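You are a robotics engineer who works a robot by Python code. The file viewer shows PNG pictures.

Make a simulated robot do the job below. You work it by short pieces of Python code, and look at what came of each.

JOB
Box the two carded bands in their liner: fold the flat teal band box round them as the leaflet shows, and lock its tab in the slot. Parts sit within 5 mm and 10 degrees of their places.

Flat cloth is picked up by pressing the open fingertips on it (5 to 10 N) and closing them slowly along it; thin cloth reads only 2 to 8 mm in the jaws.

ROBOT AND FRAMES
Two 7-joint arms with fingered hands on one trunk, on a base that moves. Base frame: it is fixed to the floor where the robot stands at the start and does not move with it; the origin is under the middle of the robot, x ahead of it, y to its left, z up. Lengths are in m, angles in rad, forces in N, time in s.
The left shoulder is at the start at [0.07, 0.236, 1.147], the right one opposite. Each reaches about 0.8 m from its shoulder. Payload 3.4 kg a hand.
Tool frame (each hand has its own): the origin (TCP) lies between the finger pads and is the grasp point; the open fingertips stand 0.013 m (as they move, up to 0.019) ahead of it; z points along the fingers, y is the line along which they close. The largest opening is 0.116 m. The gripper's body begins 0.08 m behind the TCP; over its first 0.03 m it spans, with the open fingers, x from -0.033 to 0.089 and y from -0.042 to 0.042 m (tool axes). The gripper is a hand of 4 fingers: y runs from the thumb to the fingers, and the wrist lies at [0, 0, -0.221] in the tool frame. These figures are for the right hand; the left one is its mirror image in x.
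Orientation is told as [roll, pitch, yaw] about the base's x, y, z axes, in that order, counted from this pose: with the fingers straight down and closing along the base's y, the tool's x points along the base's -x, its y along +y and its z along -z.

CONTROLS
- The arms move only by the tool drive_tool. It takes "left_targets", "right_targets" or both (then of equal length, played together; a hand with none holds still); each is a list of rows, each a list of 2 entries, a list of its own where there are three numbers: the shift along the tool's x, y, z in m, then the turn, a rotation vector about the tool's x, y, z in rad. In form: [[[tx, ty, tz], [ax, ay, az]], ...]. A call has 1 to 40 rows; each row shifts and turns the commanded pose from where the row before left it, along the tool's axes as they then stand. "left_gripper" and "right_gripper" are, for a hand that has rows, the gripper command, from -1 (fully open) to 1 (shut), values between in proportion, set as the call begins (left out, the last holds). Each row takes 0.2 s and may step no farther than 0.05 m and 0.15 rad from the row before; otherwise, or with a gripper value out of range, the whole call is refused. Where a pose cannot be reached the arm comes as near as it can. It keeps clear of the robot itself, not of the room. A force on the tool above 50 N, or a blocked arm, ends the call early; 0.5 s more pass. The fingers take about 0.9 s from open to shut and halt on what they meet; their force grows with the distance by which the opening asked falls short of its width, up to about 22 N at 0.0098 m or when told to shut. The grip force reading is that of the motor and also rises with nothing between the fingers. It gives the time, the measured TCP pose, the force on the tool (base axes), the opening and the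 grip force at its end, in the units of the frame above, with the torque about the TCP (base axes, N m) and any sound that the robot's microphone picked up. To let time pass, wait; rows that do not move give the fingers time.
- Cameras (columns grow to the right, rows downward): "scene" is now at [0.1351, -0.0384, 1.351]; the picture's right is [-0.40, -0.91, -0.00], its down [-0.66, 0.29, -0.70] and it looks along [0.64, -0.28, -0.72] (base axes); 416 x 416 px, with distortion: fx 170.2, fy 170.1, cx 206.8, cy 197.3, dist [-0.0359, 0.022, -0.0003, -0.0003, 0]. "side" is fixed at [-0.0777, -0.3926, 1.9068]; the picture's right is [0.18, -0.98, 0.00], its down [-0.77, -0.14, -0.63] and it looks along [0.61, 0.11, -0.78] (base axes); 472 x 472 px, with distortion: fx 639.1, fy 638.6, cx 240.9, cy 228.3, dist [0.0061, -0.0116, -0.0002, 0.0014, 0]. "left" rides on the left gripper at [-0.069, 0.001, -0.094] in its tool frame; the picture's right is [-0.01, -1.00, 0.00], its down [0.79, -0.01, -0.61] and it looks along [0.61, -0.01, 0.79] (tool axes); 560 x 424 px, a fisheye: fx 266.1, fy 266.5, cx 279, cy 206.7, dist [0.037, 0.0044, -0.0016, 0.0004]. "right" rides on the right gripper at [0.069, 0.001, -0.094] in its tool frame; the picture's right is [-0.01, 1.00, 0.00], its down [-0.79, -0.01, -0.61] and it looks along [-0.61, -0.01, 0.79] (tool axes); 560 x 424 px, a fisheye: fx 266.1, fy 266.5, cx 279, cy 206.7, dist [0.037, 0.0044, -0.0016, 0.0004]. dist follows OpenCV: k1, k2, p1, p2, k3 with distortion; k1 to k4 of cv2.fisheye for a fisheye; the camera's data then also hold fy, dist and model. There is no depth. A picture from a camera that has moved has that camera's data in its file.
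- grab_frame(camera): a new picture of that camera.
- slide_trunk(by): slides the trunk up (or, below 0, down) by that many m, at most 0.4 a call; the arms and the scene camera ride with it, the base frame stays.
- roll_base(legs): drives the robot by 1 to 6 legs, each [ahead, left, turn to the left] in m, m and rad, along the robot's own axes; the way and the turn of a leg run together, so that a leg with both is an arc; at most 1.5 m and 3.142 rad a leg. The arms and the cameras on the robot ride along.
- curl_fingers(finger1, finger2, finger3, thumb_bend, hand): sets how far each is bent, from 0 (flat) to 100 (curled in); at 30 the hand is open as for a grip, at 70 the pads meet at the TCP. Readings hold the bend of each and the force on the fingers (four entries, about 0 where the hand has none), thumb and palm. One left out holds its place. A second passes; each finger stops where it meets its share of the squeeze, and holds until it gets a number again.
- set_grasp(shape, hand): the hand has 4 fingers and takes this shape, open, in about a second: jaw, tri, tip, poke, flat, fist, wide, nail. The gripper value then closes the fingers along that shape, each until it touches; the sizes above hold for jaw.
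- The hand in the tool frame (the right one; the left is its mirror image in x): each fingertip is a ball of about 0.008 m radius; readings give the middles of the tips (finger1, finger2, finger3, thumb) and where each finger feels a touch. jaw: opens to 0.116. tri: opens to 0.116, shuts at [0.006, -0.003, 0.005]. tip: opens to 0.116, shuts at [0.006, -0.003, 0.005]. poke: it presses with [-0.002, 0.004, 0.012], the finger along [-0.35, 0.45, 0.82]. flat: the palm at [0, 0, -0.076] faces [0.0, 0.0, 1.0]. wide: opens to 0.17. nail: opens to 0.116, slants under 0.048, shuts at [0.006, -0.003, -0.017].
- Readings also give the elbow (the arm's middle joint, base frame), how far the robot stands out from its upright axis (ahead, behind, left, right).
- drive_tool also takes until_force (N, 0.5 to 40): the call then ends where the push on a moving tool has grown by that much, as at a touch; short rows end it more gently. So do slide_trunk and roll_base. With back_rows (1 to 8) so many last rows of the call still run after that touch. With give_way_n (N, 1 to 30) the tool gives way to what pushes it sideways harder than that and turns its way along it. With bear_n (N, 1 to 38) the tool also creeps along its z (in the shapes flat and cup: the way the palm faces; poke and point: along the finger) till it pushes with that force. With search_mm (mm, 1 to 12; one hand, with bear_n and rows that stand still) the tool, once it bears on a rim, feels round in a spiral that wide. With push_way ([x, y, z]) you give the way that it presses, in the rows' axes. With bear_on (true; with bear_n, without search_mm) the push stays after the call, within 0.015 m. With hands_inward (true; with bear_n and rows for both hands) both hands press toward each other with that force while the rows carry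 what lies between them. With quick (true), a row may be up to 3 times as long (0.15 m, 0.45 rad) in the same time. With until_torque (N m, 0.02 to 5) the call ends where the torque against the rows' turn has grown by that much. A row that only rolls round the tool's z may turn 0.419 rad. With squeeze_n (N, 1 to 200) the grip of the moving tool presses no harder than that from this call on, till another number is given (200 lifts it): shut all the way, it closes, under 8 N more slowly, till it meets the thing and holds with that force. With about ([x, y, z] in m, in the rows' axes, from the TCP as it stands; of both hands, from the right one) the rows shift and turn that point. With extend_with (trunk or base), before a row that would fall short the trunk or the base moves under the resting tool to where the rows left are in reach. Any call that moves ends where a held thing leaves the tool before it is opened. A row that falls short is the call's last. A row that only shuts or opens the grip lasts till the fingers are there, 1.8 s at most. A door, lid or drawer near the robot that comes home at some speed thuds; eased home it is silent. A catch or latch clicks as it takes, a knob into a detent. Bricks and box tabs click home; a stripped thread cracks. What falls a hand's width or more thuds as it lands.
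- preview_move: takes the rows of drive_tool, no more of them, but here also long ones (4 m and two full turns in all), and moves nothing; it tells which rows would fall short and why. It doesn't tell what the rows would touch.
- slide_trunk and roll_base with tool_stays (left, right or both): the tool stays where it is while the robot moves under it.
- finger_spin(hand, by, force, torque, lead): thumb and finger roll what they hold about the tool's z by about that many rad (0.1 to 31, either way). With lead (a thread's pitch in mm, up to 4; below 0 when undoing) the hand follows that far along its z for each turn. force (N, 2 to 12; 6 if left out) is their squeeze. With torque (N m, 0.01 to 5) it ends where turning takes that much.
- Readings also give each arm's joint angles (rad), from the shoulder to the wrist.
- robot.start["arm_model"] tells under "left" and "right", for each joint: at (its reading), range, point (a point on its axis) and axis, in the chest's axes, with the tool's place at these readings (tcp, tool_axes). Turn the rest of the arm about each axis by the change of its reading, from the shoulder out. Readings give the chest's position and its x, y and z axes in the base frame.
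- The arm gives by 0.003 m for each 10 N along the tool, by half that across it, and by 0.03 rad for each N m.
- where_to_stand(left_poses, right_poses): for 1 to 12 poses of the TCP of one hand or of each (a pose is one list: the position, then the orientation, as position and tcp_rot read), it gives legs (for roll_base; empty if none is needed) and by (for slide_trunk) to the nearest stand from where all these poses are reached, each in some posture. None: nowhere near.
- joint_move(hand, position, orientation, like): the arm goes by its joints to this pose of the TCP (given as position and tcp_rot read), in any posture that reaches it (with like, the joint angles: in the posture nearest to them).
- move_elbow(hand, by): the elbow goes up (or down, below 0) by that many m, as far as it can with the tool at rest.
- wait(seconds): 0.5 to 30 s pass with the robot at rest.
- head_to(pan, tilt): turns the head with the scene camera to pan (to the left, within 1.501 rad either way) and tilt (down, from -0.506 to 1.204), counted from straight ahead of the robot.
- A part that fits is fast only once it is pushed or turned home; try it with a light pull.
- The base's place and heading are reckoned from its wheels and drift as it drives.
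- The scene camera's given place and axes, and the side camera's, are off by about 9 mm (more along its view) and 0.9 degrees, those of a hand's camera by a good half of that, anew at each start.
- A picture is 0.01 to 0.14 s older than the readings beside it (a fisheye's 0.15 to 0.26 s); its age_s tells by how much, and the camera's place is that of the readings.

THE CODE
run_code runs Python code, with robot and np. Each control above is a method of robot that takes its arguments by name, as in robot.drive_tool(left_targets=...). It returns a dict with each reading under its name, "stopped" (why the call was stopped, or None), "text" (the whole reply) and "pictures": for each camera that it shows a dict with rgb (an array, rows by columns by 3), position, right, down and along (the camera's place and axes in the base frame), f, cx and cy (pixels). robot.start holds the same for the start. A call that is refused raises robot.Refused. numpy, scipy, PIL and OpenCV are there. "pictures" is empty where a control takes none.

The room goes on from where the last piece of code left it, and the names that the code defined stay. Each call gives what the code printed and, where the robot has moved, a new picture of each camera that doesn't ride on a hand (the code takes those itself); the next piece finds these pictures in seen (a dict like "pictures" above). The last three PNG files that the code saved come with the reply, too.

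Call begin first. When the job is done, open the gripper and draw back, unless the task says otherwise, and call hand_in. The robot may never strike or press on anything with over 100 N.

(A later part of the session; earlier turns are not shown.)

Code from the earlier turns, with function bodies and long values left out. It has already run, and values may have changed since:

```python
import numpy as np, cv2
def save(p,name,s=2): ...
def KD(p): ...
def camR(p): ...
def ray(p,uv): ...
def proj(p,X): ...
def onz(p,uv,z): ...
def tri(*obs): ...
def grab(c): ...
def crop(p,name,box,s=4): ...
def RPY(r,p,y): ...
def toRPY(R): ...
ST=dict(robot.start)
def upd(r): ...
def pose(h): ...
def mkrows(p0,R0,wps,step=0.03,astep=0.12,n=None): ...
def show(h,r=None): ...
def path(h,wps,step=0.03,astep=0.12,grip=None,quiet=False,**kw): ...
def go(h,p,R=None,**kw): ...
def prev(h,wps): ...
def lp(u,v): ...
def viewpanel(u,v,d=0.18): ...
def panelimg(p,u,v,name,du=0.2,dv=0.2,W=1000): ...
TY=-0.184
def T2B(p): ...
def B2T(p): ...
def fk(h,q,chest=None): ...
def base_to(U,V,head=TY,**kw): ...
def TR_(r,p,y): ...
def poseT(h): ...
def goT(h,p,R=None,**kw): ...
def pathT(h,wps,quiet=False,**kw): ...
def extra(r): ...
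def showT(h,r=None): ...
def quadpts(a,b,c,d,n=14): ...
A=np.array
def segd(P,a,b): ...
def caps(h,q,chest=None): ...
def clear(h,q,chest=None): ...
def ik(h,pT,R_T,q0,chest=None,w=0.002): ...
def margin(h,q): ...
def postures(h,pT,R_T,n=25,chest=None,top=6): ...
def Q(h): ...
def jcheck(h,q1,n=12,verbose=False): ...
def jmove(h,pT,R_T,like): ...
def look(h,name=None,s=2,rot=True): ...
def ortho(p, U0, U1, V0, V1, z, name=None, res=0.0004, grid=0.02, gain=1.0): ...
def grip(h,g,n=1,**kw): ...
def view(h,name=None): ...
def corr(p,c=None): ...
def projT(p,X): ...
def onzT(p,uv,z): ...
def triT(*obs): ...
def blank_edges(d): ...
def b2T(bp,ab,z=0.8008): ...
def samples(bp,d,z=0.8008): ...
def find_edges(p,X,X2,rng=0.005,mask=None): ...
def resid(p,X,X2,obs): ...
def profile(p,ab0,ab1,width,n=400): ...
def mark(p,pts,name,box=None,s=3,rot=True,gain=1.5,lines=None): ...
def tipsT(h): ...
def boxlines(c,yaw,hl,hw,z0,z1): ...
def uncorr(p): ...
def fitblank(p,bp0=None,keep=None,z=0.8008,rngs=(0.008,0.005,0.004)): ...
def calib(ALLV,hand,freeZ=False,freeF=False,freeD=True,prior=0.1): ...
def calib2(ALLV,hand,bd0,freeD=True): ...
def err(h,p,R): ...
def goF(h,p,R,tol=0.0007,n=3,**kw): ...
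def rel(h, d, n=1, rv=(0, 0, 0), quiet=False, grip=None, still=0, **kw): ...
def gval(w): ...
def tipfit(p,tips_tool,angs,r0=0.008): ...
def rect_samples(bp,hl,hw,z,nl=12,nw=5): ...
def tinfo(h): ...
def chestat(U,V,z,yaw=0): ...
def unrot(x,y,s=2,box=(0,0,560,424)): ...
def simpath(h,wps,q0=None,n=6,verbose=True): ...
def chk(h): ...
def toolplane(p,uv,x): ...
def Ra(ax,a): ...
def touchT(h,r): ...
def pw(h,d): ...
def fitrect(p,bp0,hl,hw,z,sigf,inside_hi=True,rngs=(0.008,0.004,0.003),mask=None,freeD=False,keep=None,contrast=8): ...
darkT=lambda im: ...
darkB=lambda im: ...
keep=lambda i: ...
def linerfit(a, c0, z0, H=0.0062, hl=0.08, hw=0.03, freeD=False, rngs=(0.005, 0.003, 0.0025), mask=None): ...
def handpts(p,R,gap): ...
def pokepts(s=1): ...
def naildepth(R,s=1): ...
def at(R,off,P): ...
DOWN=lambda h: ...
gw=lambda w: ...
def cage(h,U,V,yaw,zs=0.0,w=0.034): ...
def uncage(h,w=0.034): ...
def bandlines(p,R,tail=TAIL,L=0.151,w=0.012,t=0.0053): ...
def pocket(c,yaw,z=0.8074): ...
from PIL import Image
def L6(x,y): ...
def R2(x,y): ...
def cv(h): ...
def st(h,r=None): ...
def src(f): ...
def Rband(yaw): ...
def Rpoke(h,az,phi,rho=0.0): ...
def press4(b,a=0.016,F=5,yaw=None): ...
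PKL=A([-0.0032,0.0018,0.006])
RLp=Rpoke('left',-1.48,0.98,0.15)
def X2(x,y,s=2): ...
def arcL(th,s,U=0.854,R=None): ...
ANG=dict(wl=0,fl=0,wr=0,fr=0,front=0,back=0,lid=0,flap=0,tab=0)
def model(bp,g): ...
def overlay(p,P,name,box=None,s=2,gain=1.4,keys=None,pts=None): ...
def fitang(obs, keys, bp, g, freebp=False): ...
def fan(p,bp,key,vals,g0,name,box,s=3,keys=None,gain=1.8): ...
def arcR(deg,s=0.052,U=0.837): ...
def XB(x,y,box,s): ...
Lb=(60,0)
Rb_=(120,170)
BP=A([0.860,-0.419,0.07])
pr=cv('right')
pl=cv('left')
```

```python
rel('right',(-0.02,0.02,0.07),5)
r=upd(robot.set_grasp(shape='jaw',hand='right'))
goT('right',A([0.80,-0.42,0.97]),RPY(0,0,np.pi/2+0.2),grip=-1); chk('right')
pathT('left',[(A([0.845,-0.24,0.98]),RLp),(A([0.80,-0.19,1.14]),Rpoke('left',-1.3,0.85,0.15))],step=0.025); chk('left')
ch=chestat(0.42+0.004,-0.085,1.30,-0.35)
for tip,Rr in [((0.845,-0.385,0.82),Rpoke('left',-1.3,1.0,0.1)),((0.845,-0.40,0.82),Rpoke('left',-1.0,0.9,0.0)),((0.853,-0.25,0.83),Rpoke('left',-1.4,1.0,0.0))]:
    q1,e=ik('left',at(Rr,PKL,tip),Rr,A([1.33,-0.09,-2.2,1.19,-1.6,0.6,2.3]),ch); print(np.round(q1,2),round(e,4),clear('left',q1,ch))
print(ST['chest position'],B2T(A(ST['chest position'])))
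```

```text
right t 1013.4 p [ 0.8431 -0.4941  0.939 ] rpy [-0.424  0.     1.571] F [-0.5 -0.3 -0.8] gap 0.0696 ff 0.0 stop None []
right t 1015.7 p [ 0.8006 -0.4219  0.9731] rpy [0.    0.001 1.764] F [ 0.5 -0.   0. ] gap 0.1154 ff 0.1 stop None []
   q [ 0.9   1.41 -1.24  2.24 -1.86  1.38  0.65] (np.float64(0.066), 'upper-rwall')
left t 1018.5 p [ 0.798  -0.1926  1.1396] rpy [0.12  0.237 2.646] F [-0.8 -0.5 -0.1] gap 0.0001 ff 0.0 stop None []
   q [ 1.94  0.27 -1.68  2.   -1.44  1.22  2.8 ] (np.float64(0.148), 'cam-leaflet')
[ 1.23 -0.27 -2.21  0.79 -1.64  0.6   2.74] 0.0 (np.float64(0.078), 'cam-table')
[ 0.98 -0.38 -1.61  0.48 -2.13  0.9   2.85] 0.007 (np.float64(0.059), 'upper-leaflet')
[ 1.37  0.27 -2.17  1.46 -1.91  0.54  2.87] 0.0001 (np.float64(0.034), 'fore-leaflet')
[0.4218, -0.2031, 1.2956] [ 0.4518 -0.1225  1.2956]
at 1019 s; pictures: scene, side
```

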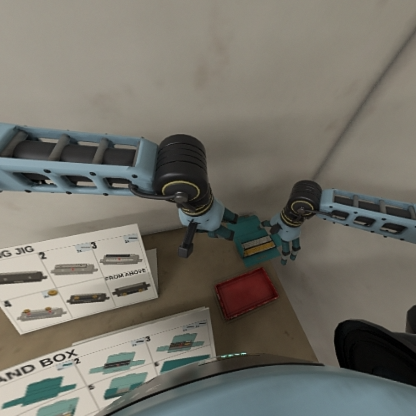

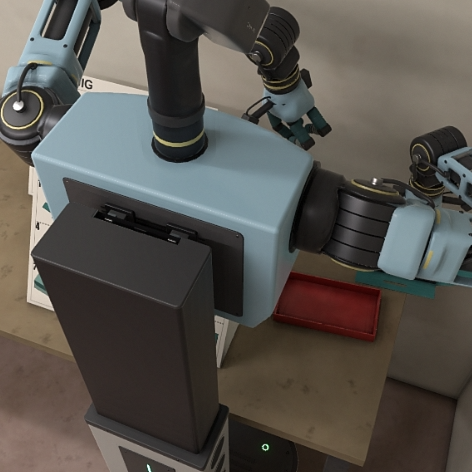

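```python
r=base_to(0.415,-0.078)
r=base_to(0.415,-0.078,head=TY-0.35)
r=st('right'); print(poseT('left')[0], B2T(A(r['right_elbow'])), B2T(A(r['chest position']))); chk('right'); chk('left')
goT('right',A([0.70,-0.50,0.95]),RPY(0,0,np.pi/2)); chk('right')
r=st('right'); pr=cv('right')
Image.fromarray(np.clip(pr['rgb']*1.6,0,255).astype(np.uint8)).resize((1120,848),Image.LANCZOS).save('r.png')
ortho(pr,0.1,0.9,-0.65,-0.15,0.15,'o.png',res=0.0008,gain=2.2,grid=0.05)
```

```text
base [ 0.4193 -0.0748] -0.177 None [0.432, 0.263, 0.334, 0.572]
base [ 0.4116 -0.0815] -0.52 None [0.432, 0.263, 0.335, 0.571]
right p [ 0.6477 -0.4805  0.9709] meanF [-0.04 -0.26  0.14] gap 0.1154 ff 0.2 fingerF [0.1, 0.0, 0.0, 0.0, 0.0, 0.0] touch None
[ 0.7221 -0.262   1.1398] [ 0.3728 -0.5948  1.2626] [ 0.4165 -0.0819  1.2946]
   q [ 0.91  1.41 -1.24  2.24 -1.86  1.38  0.65] (np.float64(0.094), 'upper-rwall')
   q [ 1.94  0.27 -1.68  2.   -1.43  1.23  2.8 ] (np.float64(0.114), 'fing-leaflet')
right t 1024.2 p [ 0.7013 -0.501   0.9502] rpy [ 0.003 -0.002  1.569] F [ 0.2 -0.7 -0.6] gap 0.1154 ff 0.0 stop None []
   q [ 0.94  1.23 -1.26  1.98 -1.88  1.39  0.41] (np.float64(0.096), 'upper-rwall')
right p [ 0.701  -0.5002  0.9512] meanF [-0.09  0.41  0.6 ] gap 0.1154 ff 0.0 fingerF [0.0, 0.0, 0.0, 0.0, 0.0, 0.0] touch None
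at 1025 s; pictures: scene, side, r.png, o.png
```

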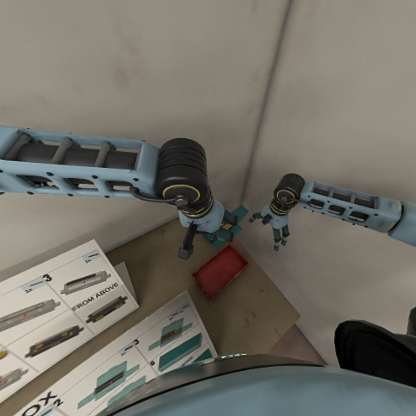

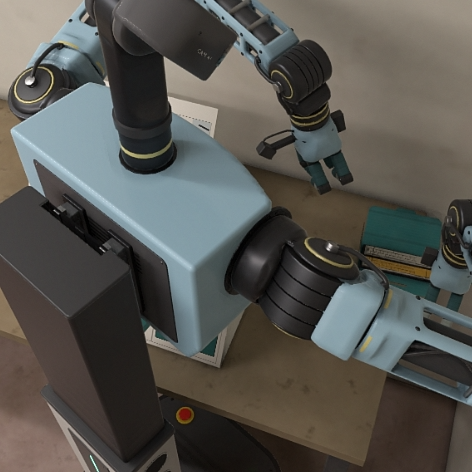

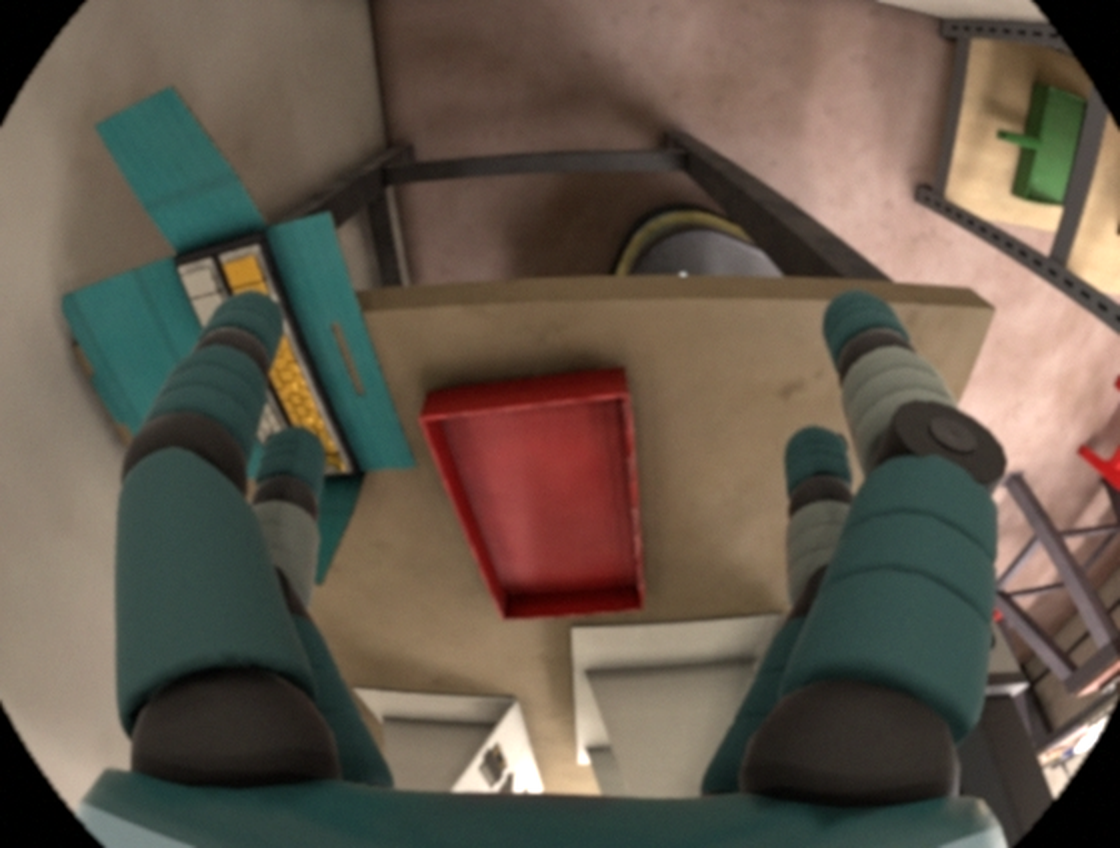

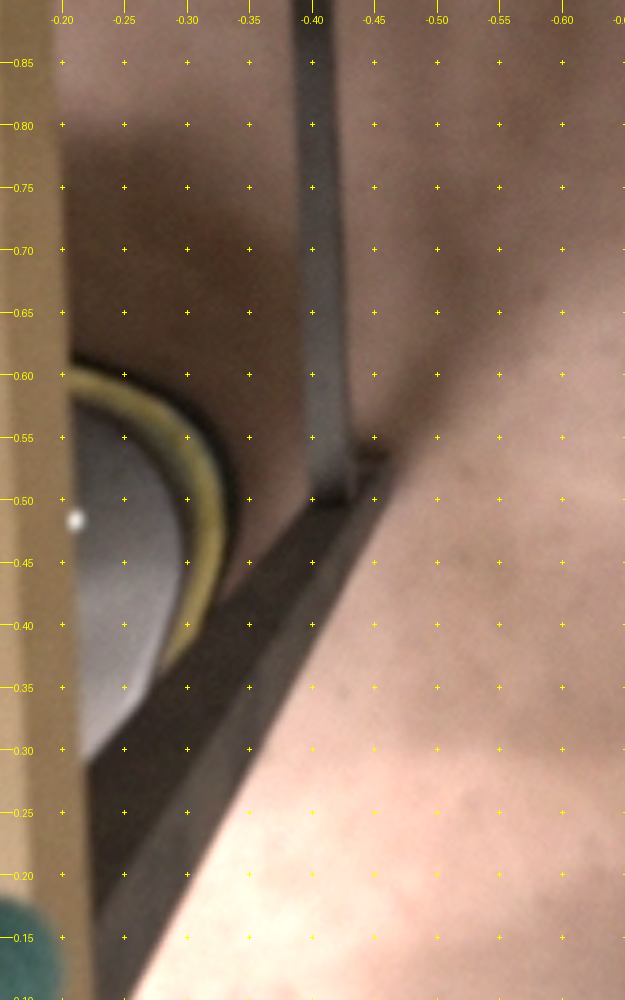

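```python
r=base_to(0.418,-0.104,head=TY-0.35)
goT('right',A([0.86,-0.46,0.93]),RPY(0,0,np.pi/2)); chk('right')
r=st('right'); pr=cv('right')
bp,n,e=fitblank(pr,A([0.864,-0.418,0.11])); print(bp,n,e)
overlay(pr,model(bp,dict(ANG,wr=20,fr=2)),'r.png')
ortho(pr,0.72,1.06,-0.58,-0.18,0.8008,'o.png',res=0.0004,gain=1.5)
```

```text
base [ 0.4211 -0.1048] -0.534 None [0.489, 0.263, 0.337, 0.554]
right t 1029.0 p [ 0.8648 -0.4593  0.9281] rpy [ 0.001 -0.002  1.566] F [-0.2  0.2  0.1] gap 0.1154 ff 0.2 stop None []
   q [ 1.08  0.57 -1.3   1.32 -1.96  1.47  0.37] (np.float64(0.104), 'wrist-wall')
right p [ 0.8651 -0.4596  0.9278] meanF [ 0.22 -0.02  0.11] gap 0.1154 ff 0.0 fingerF [0.0, 0.1, 0.0, 0.0, 0.0, 0.1] touch None
[ 0.8661 -0.4166  0.1244] 53 0.00045
at 1030 s; pictures: scene, side, r.png, o.png
```

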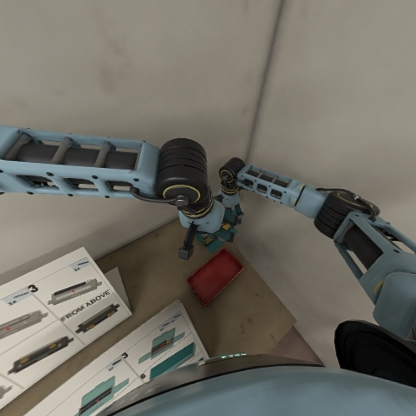

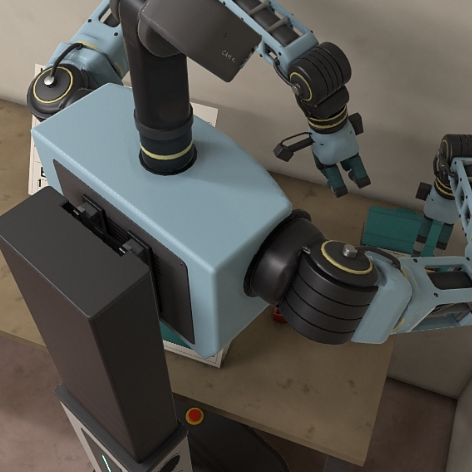

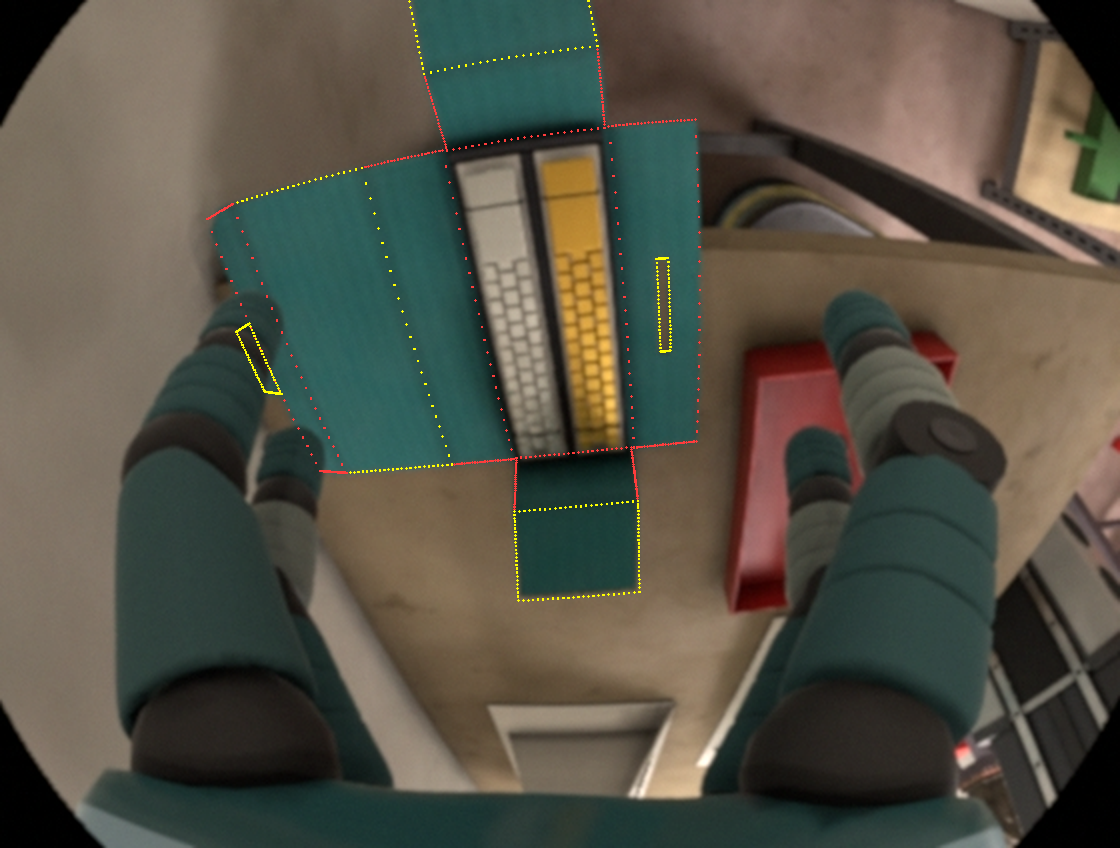

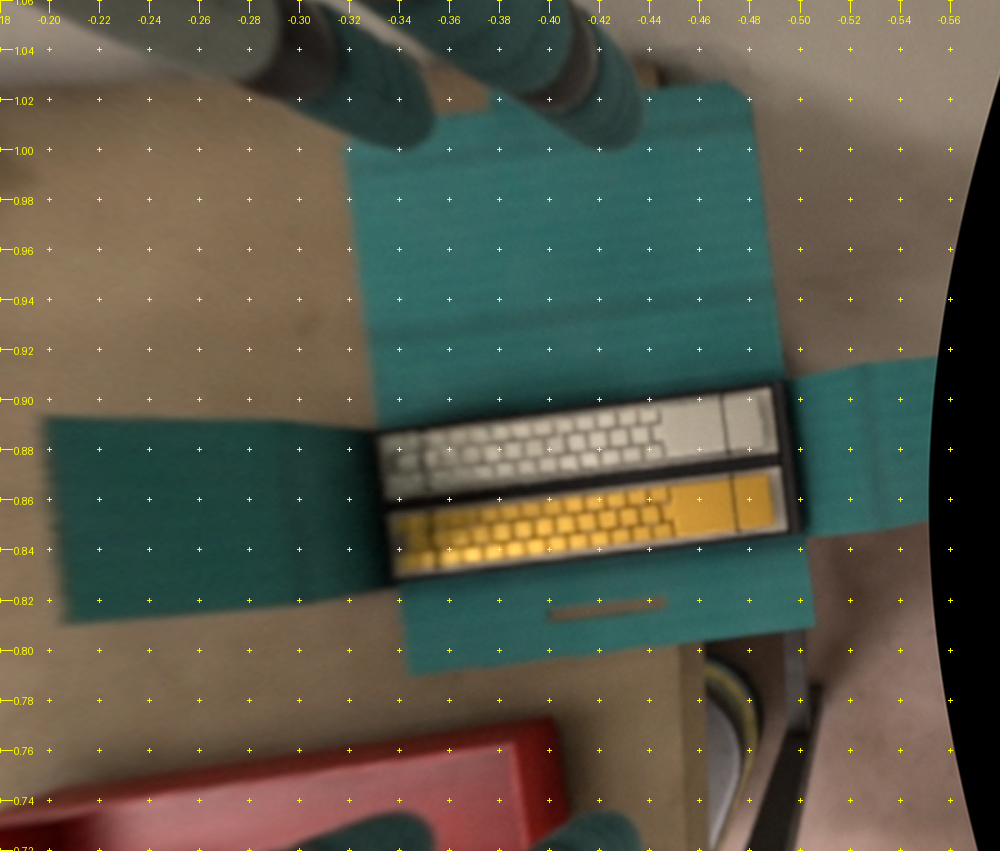

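```python
BP=bp; ANG.update(wr=20,fr=2)
def slide_to(bpn,b=0.0,a=0.02,F=5):
    P0=b2T(BP,A([[a,b]]))[0]; P1=b2T(bpn,A([[a,b]]))[0]
    d=(P1-P0)*1.04; n=int(max(6,np.linalg.norm(d)/0.005))
    rel('right',(d[0],d[1],0),n,rv=(0,0,(bpn[2]-BP[2])*1.05),bear_n=F)
goT('right',A([0.885,-0.412,0.90]),RPY(0,0,np.pi/2+BP[2]))
press4(0.0,a=0.02)
slide_to(A([0.855,-0.345,0.033]))
rel('right',(0,0,0.03),4)
goT('right',A([0.86,-0.39,0.91]),RPY(0,0,np.pi/2))
r=st('right'); pr=cv('right')
bp,n,e=fitblank(pr,A([0.855,-0.345,0.033])); print(bp,n,e); BP=bp
overlay(pr,model(bp,ANG),'r.png')
```

```text
right t 1031.0 p [ 0.8833 -0.4124  0.8999] rpy [0.001 0.01  1.702] F [-0.2  0.4 -0.1] gap 0.1154 ff 0.2 stop None []
right t 1035.7 p [ 0.8861 -0.4144  0.8196] rpy [0.001 0.    1.696] F [-0.1 -0.8 -0.2] gap 0.1154 ff 0.1 stop None []
right t 1039.0 p [ 0.8852 -0.4161  0.814 ] rpy [ 0.    -0.002  1.696] F [-0.8 -0.2  5.8] gap 0.1157 ff 0.1 stop None ['left_mean force: [-0.02, 0.17, -0.09]', 'right_mean force: [0.09, 0.24, 3.62]', 'right_touch: [[0.0189, 0.0665, 0.0124], [-0.0188, 0.066, 0.012], [-0.0186, -0.066, 0.0113], [0.0195, -0.0669, 0.0121]]']
right t 1042.5 p [ 0.8748 -0.3447  0.8134] rpy [-0.001  0.003  1.606] F [ 1.3 -3.5  6.2] gap 0.116 ff 0.1 stop None ['right_touch: [[0.0196, 0.0647, 0.0123], [-0.0188, 0.0649, 0.0113], [-0.0187, -0.066, 0.0121], [0.0188, -0.0664, 0.0122]]']
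right t 1044.7 p [ 0.8732 -0.3437  0.8415] rpy [ 0.001 -0.002  1.606] F [0.3 0.4 1.7] gap 0.1157 ff 0.1 stop None []
right t 1045.8 p [ 0.8603 -0.3893  0.9114] rpy [ 0.    -0.002  1.568] F [ 0.1 -0.4  0.3] gap 0.1157 ff 0.1 stop None []
right p [ 0.8602 -0.3893  0.9118] meanF [-0.51  0.17  0.17] gap 0.1157 ff 0.0 fingerF [0.0, 0.0, 0.1, 0.0, 0.0, 0.0] touch None
[ 0.856  -0.3484  0.0296] 53 0.00068
at 1047 s; pictures: scene, side, r.png
```

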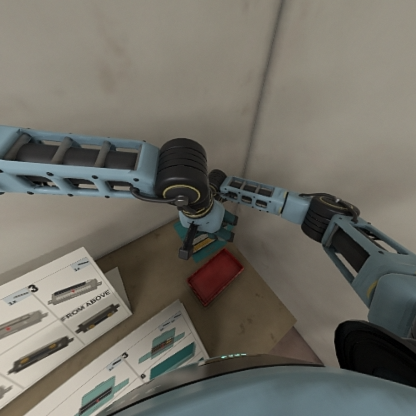

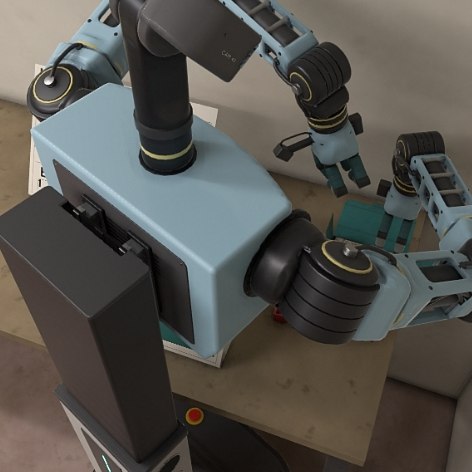

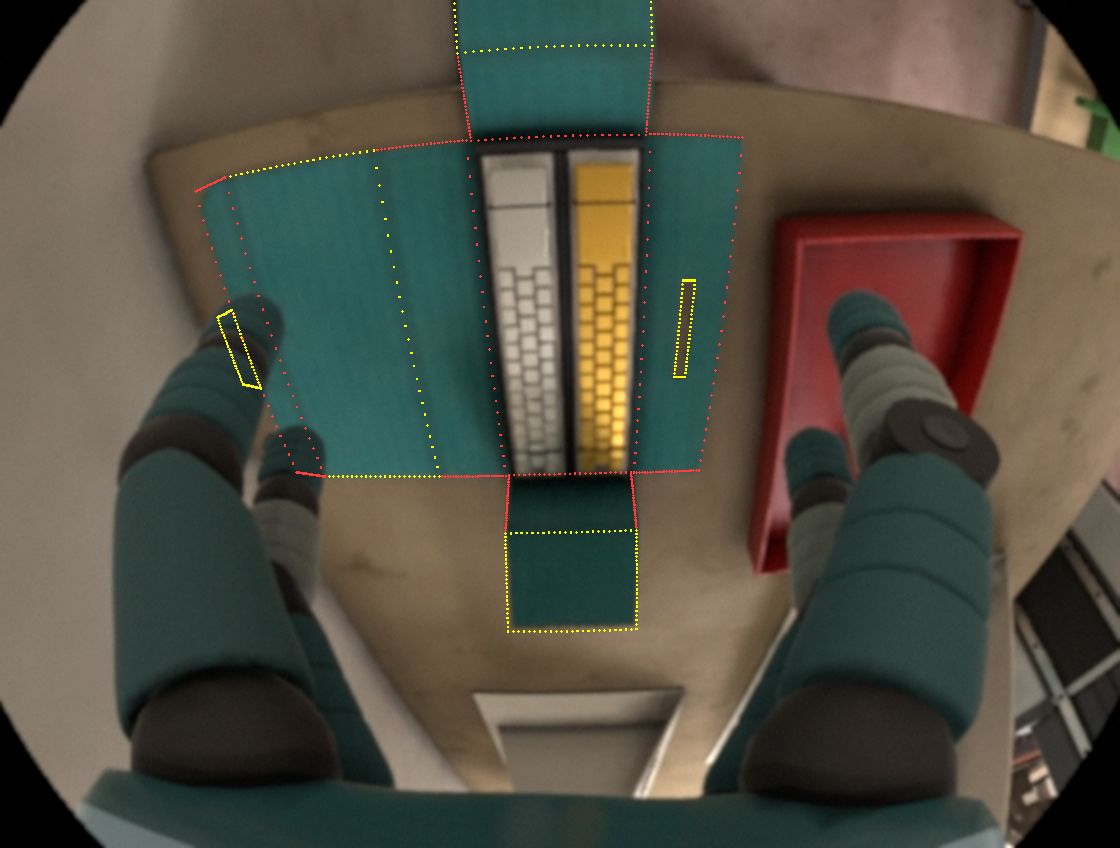

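```python
goT('right',A([0.86,-0.50,0.91]),RPY(0,0,1.0))
r=upd(robot.set_grasp(shape='poke',hand='right')); print(r['right_fingertips'])
RRp=Rpoke('right',np.pi/2+0.03,0.98,0.0); PKR=A(r['right_fingertips'][3])
def arcE(side,deg,s,R,off):
    th=np.radians(deg)
    bb=0.0815+s*np.cos(th)+0.0086*np.sin(th); z=0.801+s*np.sin(th)-0.0086*np.cos(th)
    P=b2T(BP,A([[0.0005,side*bb]]))[0]
    return (at(R,off,(P[0],P[1],z)),R)
goT('right',at(RRp,PKR,(0.861,-0.530,0.87)),RRp,step=0.012,astep=0.1); chk('right')
goF('right',at(RRp,PKR,(0.861,-0.530,0.812)),RRp,step=0.006,until_force=3); chk('right')
pr=cv('right'); overlay(pr,model(BP,ANG),'r0.png',keys=['wr','fr'])
pathT('right',[arcE(-1,t,s,RRp,PKR) for t,s in [(14,0.079),(24,0.079),(36,0.078),(48,0.077),(60,0.075)]],step=0.004,until_force=3)
r=st('right'); pr=cv('right'); pl=cv('left')
overlay(pr,model(BP,dict(ANG,wr=57,fr=9)),'r.png',keys=['wr','fr','front'])
overlay(pl,model(BP,dict(ANG,wr=57,fr=9)),'l.png')
```

```text
right t 1048.5 p [ 0.8597 -0.4989  0.9075] rpy [0.004 0.    1.002] F [-0.7 -0.2 -0.8] gap 0.1157 ff 0.1 stop None []
[[0.019, 0.0108, -0.0194], [-0.0188, 0.0123, -0.0164], [-0.0191, -0.012, -0.0172], [0.003, 0.0024, 0.0059]]
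right t 1052.7 p [ 0.864  -0.5326  0.8751] rpy [ 0.295 -0.222  0.654] F [ 0.5 -0.1 -0.1] gap 0.0001 ff 0.0 stop None []
   q [ 1.03  0.44 -1.08  0.58 -1.69  1.41  0.55] (np.float64(0.068), 'wrist-rwall')
right t 1056.6 p [ 0.8613 -0.5318  0.8404] rpy [ 0.295 -0.221  0.653] F [-0.7 -0.4 -0.2] gap 0.0001 ff 0.1 stop None ['right hand out of reach, approached as far as the arm can: row 1 (row 1: the arm is stretched; short by 0.025 m and 0.0 rad)']
   q [ 1.06  0.26 -1.08  0.22 -1.68  1.34  0.36] (np.float64(0.073), 'wrist-rwall')
right t 1058.7 p [ 0.8608 -0.5209  0.8309] rpy [ 0.285 -0.226  0.663] F [ 0.2 -0.3  0.3] gap 0.0001 ff 0.0 stop None ['right hand out of reach, approached as far as the arm can: row 5 (row 5: the arm is stretched; short by 0.004 m and 0.0 rad)']
right p [ 0.8609 -0.5208  0.8309] meanF [-0.05  0.   -0.04] gap 0.0001 ff 0.1 fingerF [0.1, 0.0, 0.0, 0.1, 0.1, 0.1] touch None
at 1060 s; pictures: scene, side, r0.png, r.png, l.png
```

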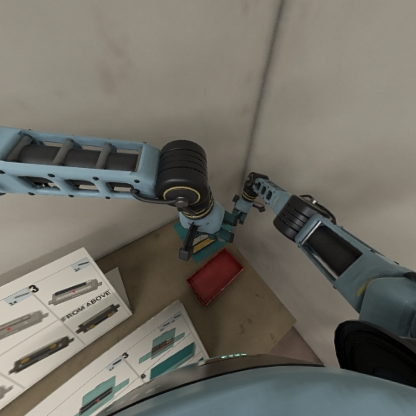

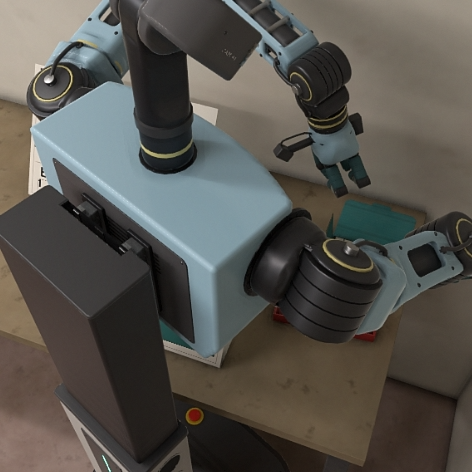

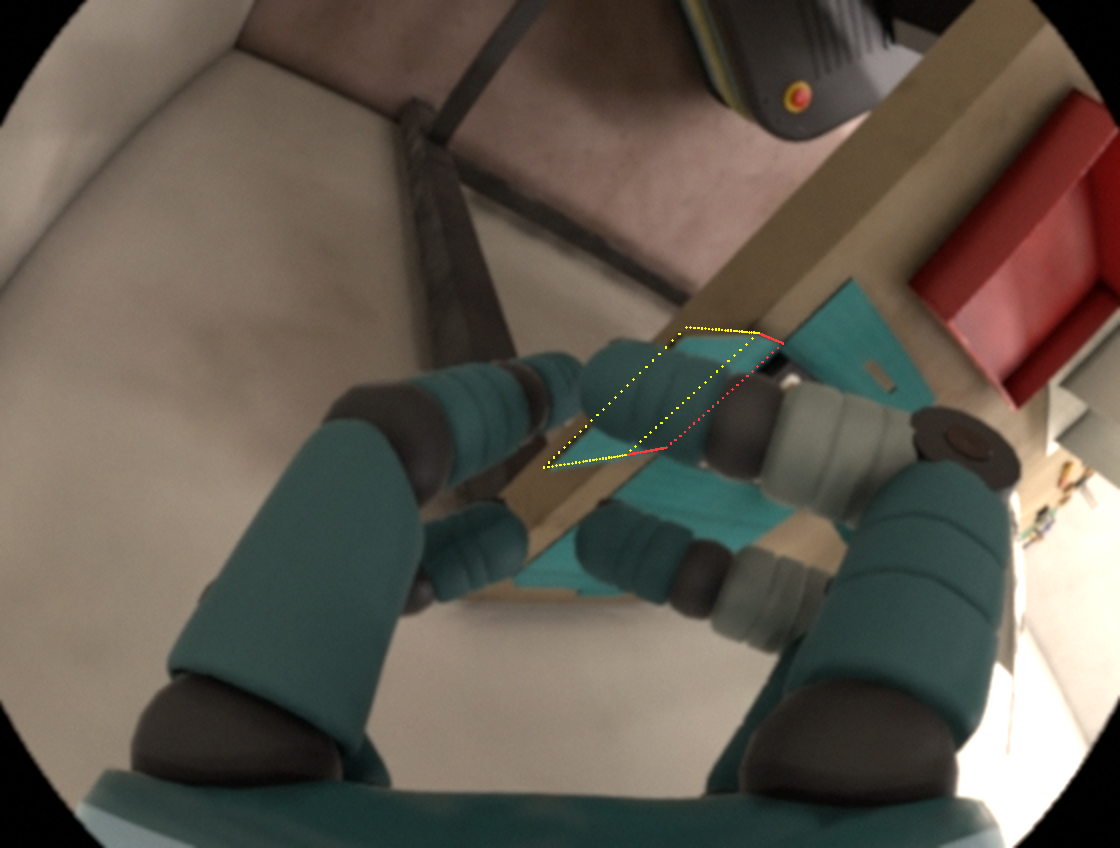

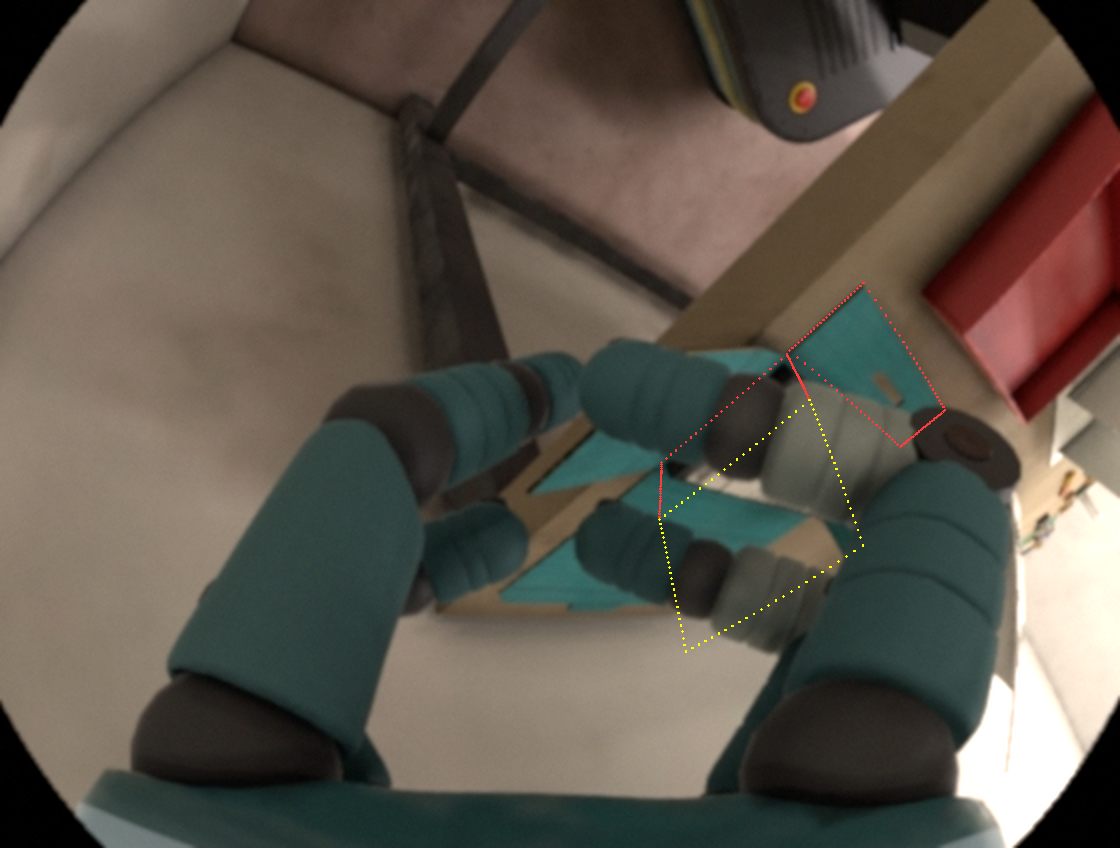

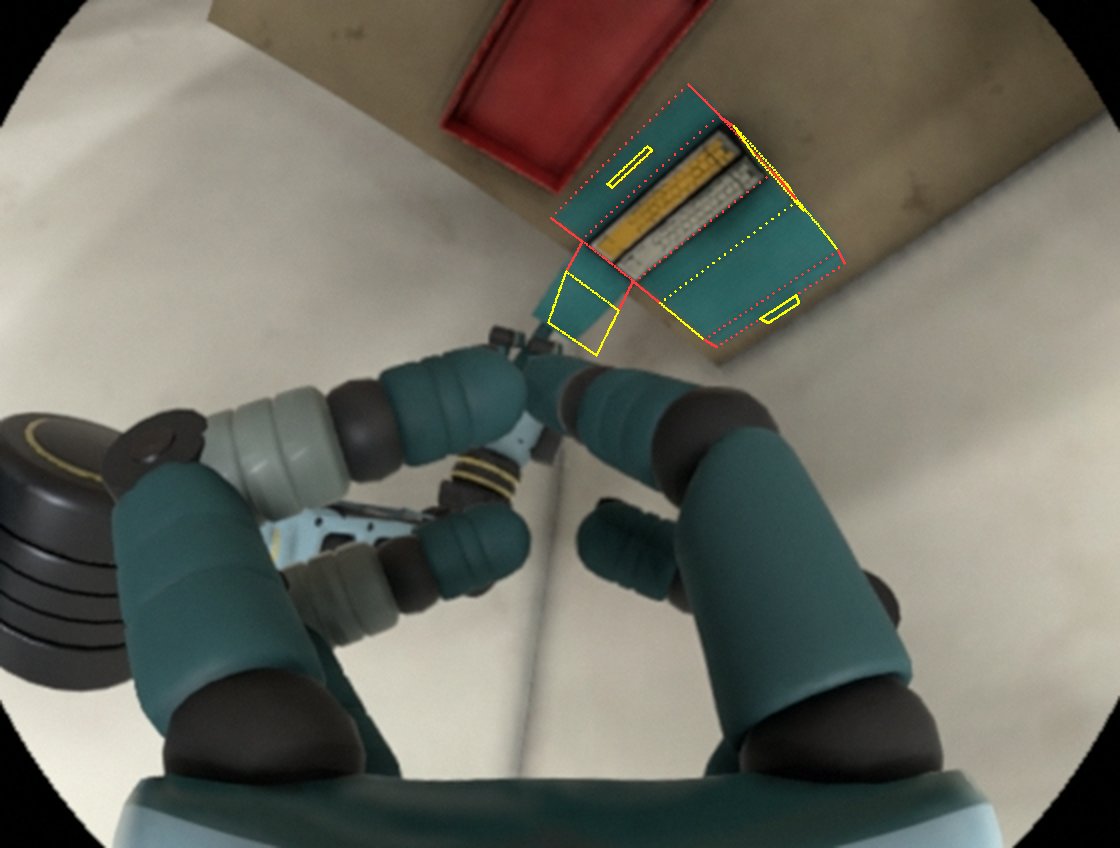

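```python
RRp=Rpoke('right',1.45,0.98,-0.38); print(np.round(RRp[:,2],2))
q=simpath('right',[(at(RRp,PKR,(0.861,-0.535,0.84)),RRp),(at(RRp,PKR,(0.861,-0.532,0.812)),RRp),arcE(-1,60,0.075,RRp,PKR),arcE(-1,110,0.07,RRp,PKR)])
goT('right',at(RRp,PKR,(0.861,-0.535,0.84)),RRp,step=0.008,astep=0.08); chk('right')
r=goF('right',at(RRp,PKR,(0.861,-0.532,0.812)),RRp,step=0.006,until_force=3); chk('right')
print(np.round(tipsT('right'),4))
```

```text
[ 0.26  0.36 -0.9 ]
[ 0.8631 -0.5368  0.8465] 0.0 [ 0.77  0.61 -0.9   0.9  -1.7   1.13  0.4 ] 0.86 (np.float64(0.064), 'wrist-rwall') worst (np.float64(0.064), 'wrist-rwall')
[ 0.8631 -0.5338  0.8185] 0.0 [ 0.77  0.53 -0.9   0.76 -1.69  1.09  0.31] 0.73 (np.float64(0.057), 'cam-table') worst (np.float64(0.057), 'cam-table')
[ 0.8624 -0.4766  0.8681] 0.0 [ 0.71  0.67 -0.93  1.22 -1.78  1.11  0.67] 0.89 (np.float64(0.107), 'cam-table') worst (np.float64(0.057), 'cam-table')
[ 0.8606 -0.4158  0.8762] 0.0 [ 0.69  0.65 -0.98  1.4  -1.89  1.1   0.88] 0.91 (np.float64(0.115), 'cam-table') worst (np.float64(0.057), 'cam-table')
right t 1062.2 p [ 0.8631 -0.5382  0.8485] rpy [ 0.073 -0.452  0.797] F [-0.1 -0.  -0.2] gap 0.0001 ff 0.0 stop None []
   q [ 0.78  0.63 -0.94  0.94 -1.67  1.13  0.43] (np.float64(0.066), 'wrist-rwall')
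right t 1065.7 p [ 0.8633 -0.5346  0.8196] rpy [ 0.071 -0.448  0.799] F [ 0.1 -0.4 -0.1] gap 0.0001 ff 0.0 stop None []
   q [ 0.78  0.56 -0.95  0.8  -1.66  1.08  0.34] (np.float64(0.06), 'cam-table')
[[ 0.8371 -0.5458  0.8309]
 [ 0.8612 -0.5227  0.8477]
 [ 0.879  -0.5372  0.8457]
 [ 0.8638 -0.5335  0.8135]]
at 1066 s; pictures: scene, side
```

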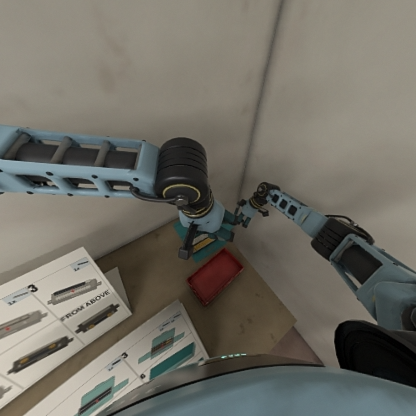

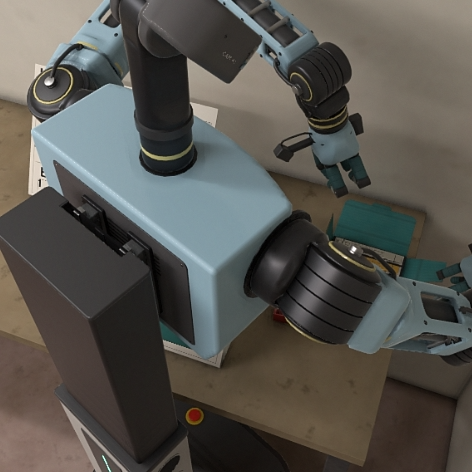

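```python
pathT('right',[arcE(-1,t,s,RRp,PKR) for t,s in [(14,0.080),(24,0.079),(36,0.078),(48,0.077),(60,0.075)]],step=0.004,until_force=3)
r=st('right'); pr=cv('right'); pl=cv('left')
overlay(pr,model(BP,dict(ANG,wr=57,fr=9)),'r.png',keys=['wr','fr','front'])
overlay(pl,model(BP,dict(ANG,wr=57,fr=9)),'l.png',box=(220,10,460,210),s=4)
```

```text
right t 1071.0 p [ 0.8633 -0.4755  0.8673] rpy [ 0.064 -0.459  0.791] F [ 0.4 -0.3 -0.4] gap 0.0001 ff 0.0 stop None ['right_touch: [-, -, -, [-0.0042, 0.0063, 0.0045]]']
right p [ 0.8635 -0.4754  0.8674] meanF [-0.11 -0.36 -0.32] gap 0.0001 ff 0.0 fingerF [0.0, 0.0, 0.1, 0.0, 0.3, 0.0] touch [None, None, None, [-0.0043, 0.0065, 0.0046]]
at 1073 s; pictures: scene, side, r.png, l.png
```

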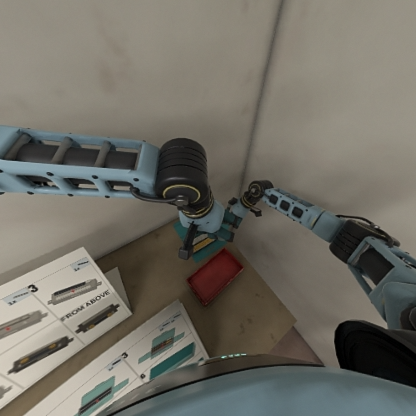

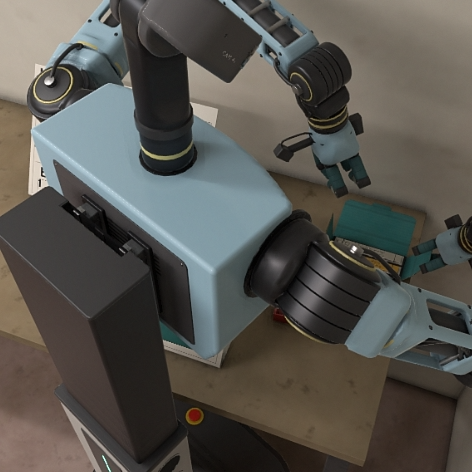

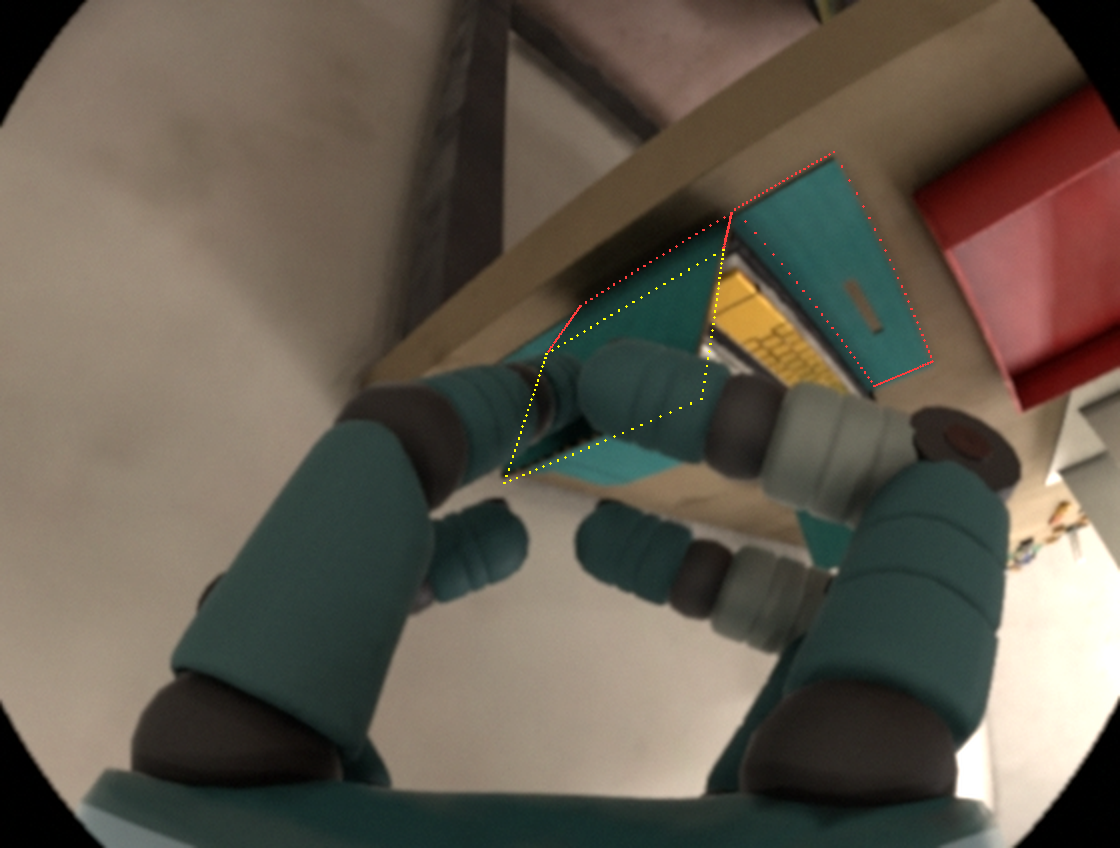

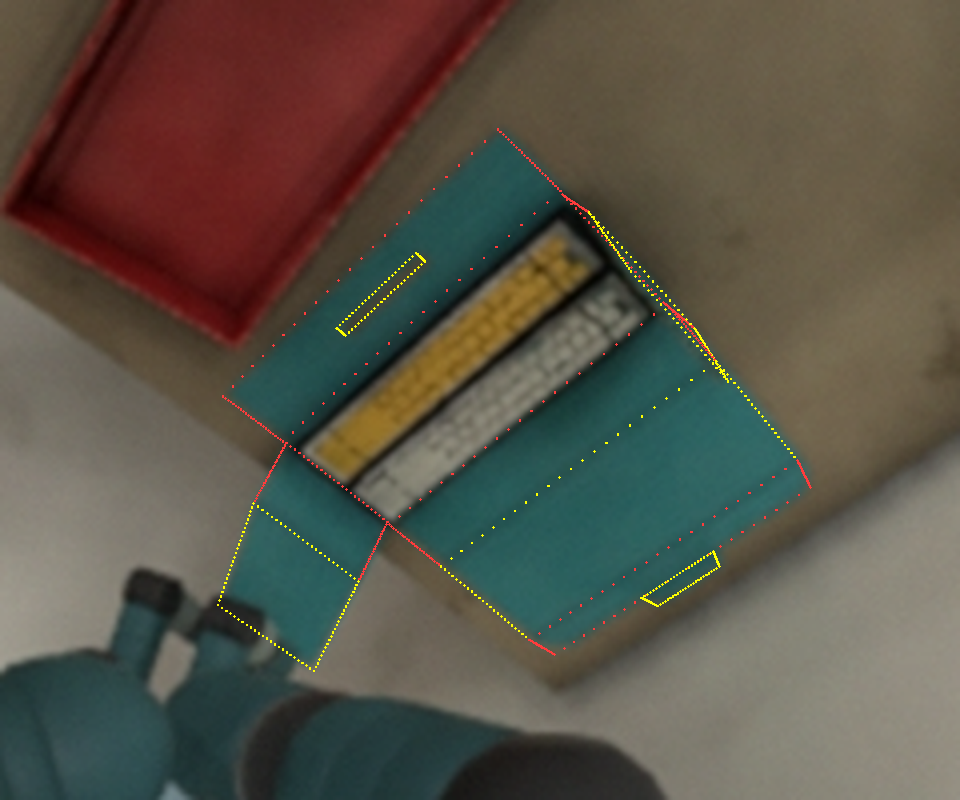

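```python
pathT('right',[arcE(-1,t,s,RRp,PKR) for t,s in [(72,0.073),(85,0.071),(98,0.070),(112,0.069)]],step=0.004,until_force=3)
pl1=cv('left')
robot.wait(seconds=25); r=st('right')
pathT('right',[arcE(-1,t,s,RRp,PKR) for t,s in [(95,0.072),(78,0.075)]]+[(at(RRp,PKR,(0.86,-0.50,0.90)),RRp)],step=0.008)
r=st('right'); pr=cv('right'); pl=cv('left')
overlay(pl1,model(BP,dict(ANG,wr=101,fr=17)),'l1.png',box=(220,10,460,210),s=4)
overlay(pl,model(BP,dict(ANG,wr=82,fr=9)),'l.png',box=(220,10,460,210),s=4)
overlay(pr,model(BP,dict(ANG,wr=82,fr=9)),'r.png',keys=['wr','fr','front'])
```

```text
right t 1076.6 p [ 0.8595 -0.4126  0.8743] rpy [ 0.062 -0.45   0.799] F [ 0.6 -0.3  0.2] gap 0.0001 ff 0.0 stop None ['right_touch: [-, -, -, [-0.0021, 0.0039, 0.011]]']
right p [ 0.8595 -0.4124  0.8744] meanF [ 0.   -0.11 -0.01] gap 0.0001 ff 0.1 fingerF [0.1, 0.0, 0.0, 0.0, 0.3, 0.1] touch None
right t 1105.7 p [ 0.8647 -0.5037  0.9061] rpy [ 0.07  -0.459  0.797] F [0.3 0.5 0.4] gap 0.0001 ff 0.1 stop None []
right p [ 0.8646 -0.5037  0.9062] meanF [-0.07  0.5  -0.23] gap 0.0001 ff 0.1 fingerF [0.1, 0.0, 0.0, 0.0, 0.0, 0.1] touch None
at 1107 s; pictures: scene, side, l1.png, l.png, r.png
```

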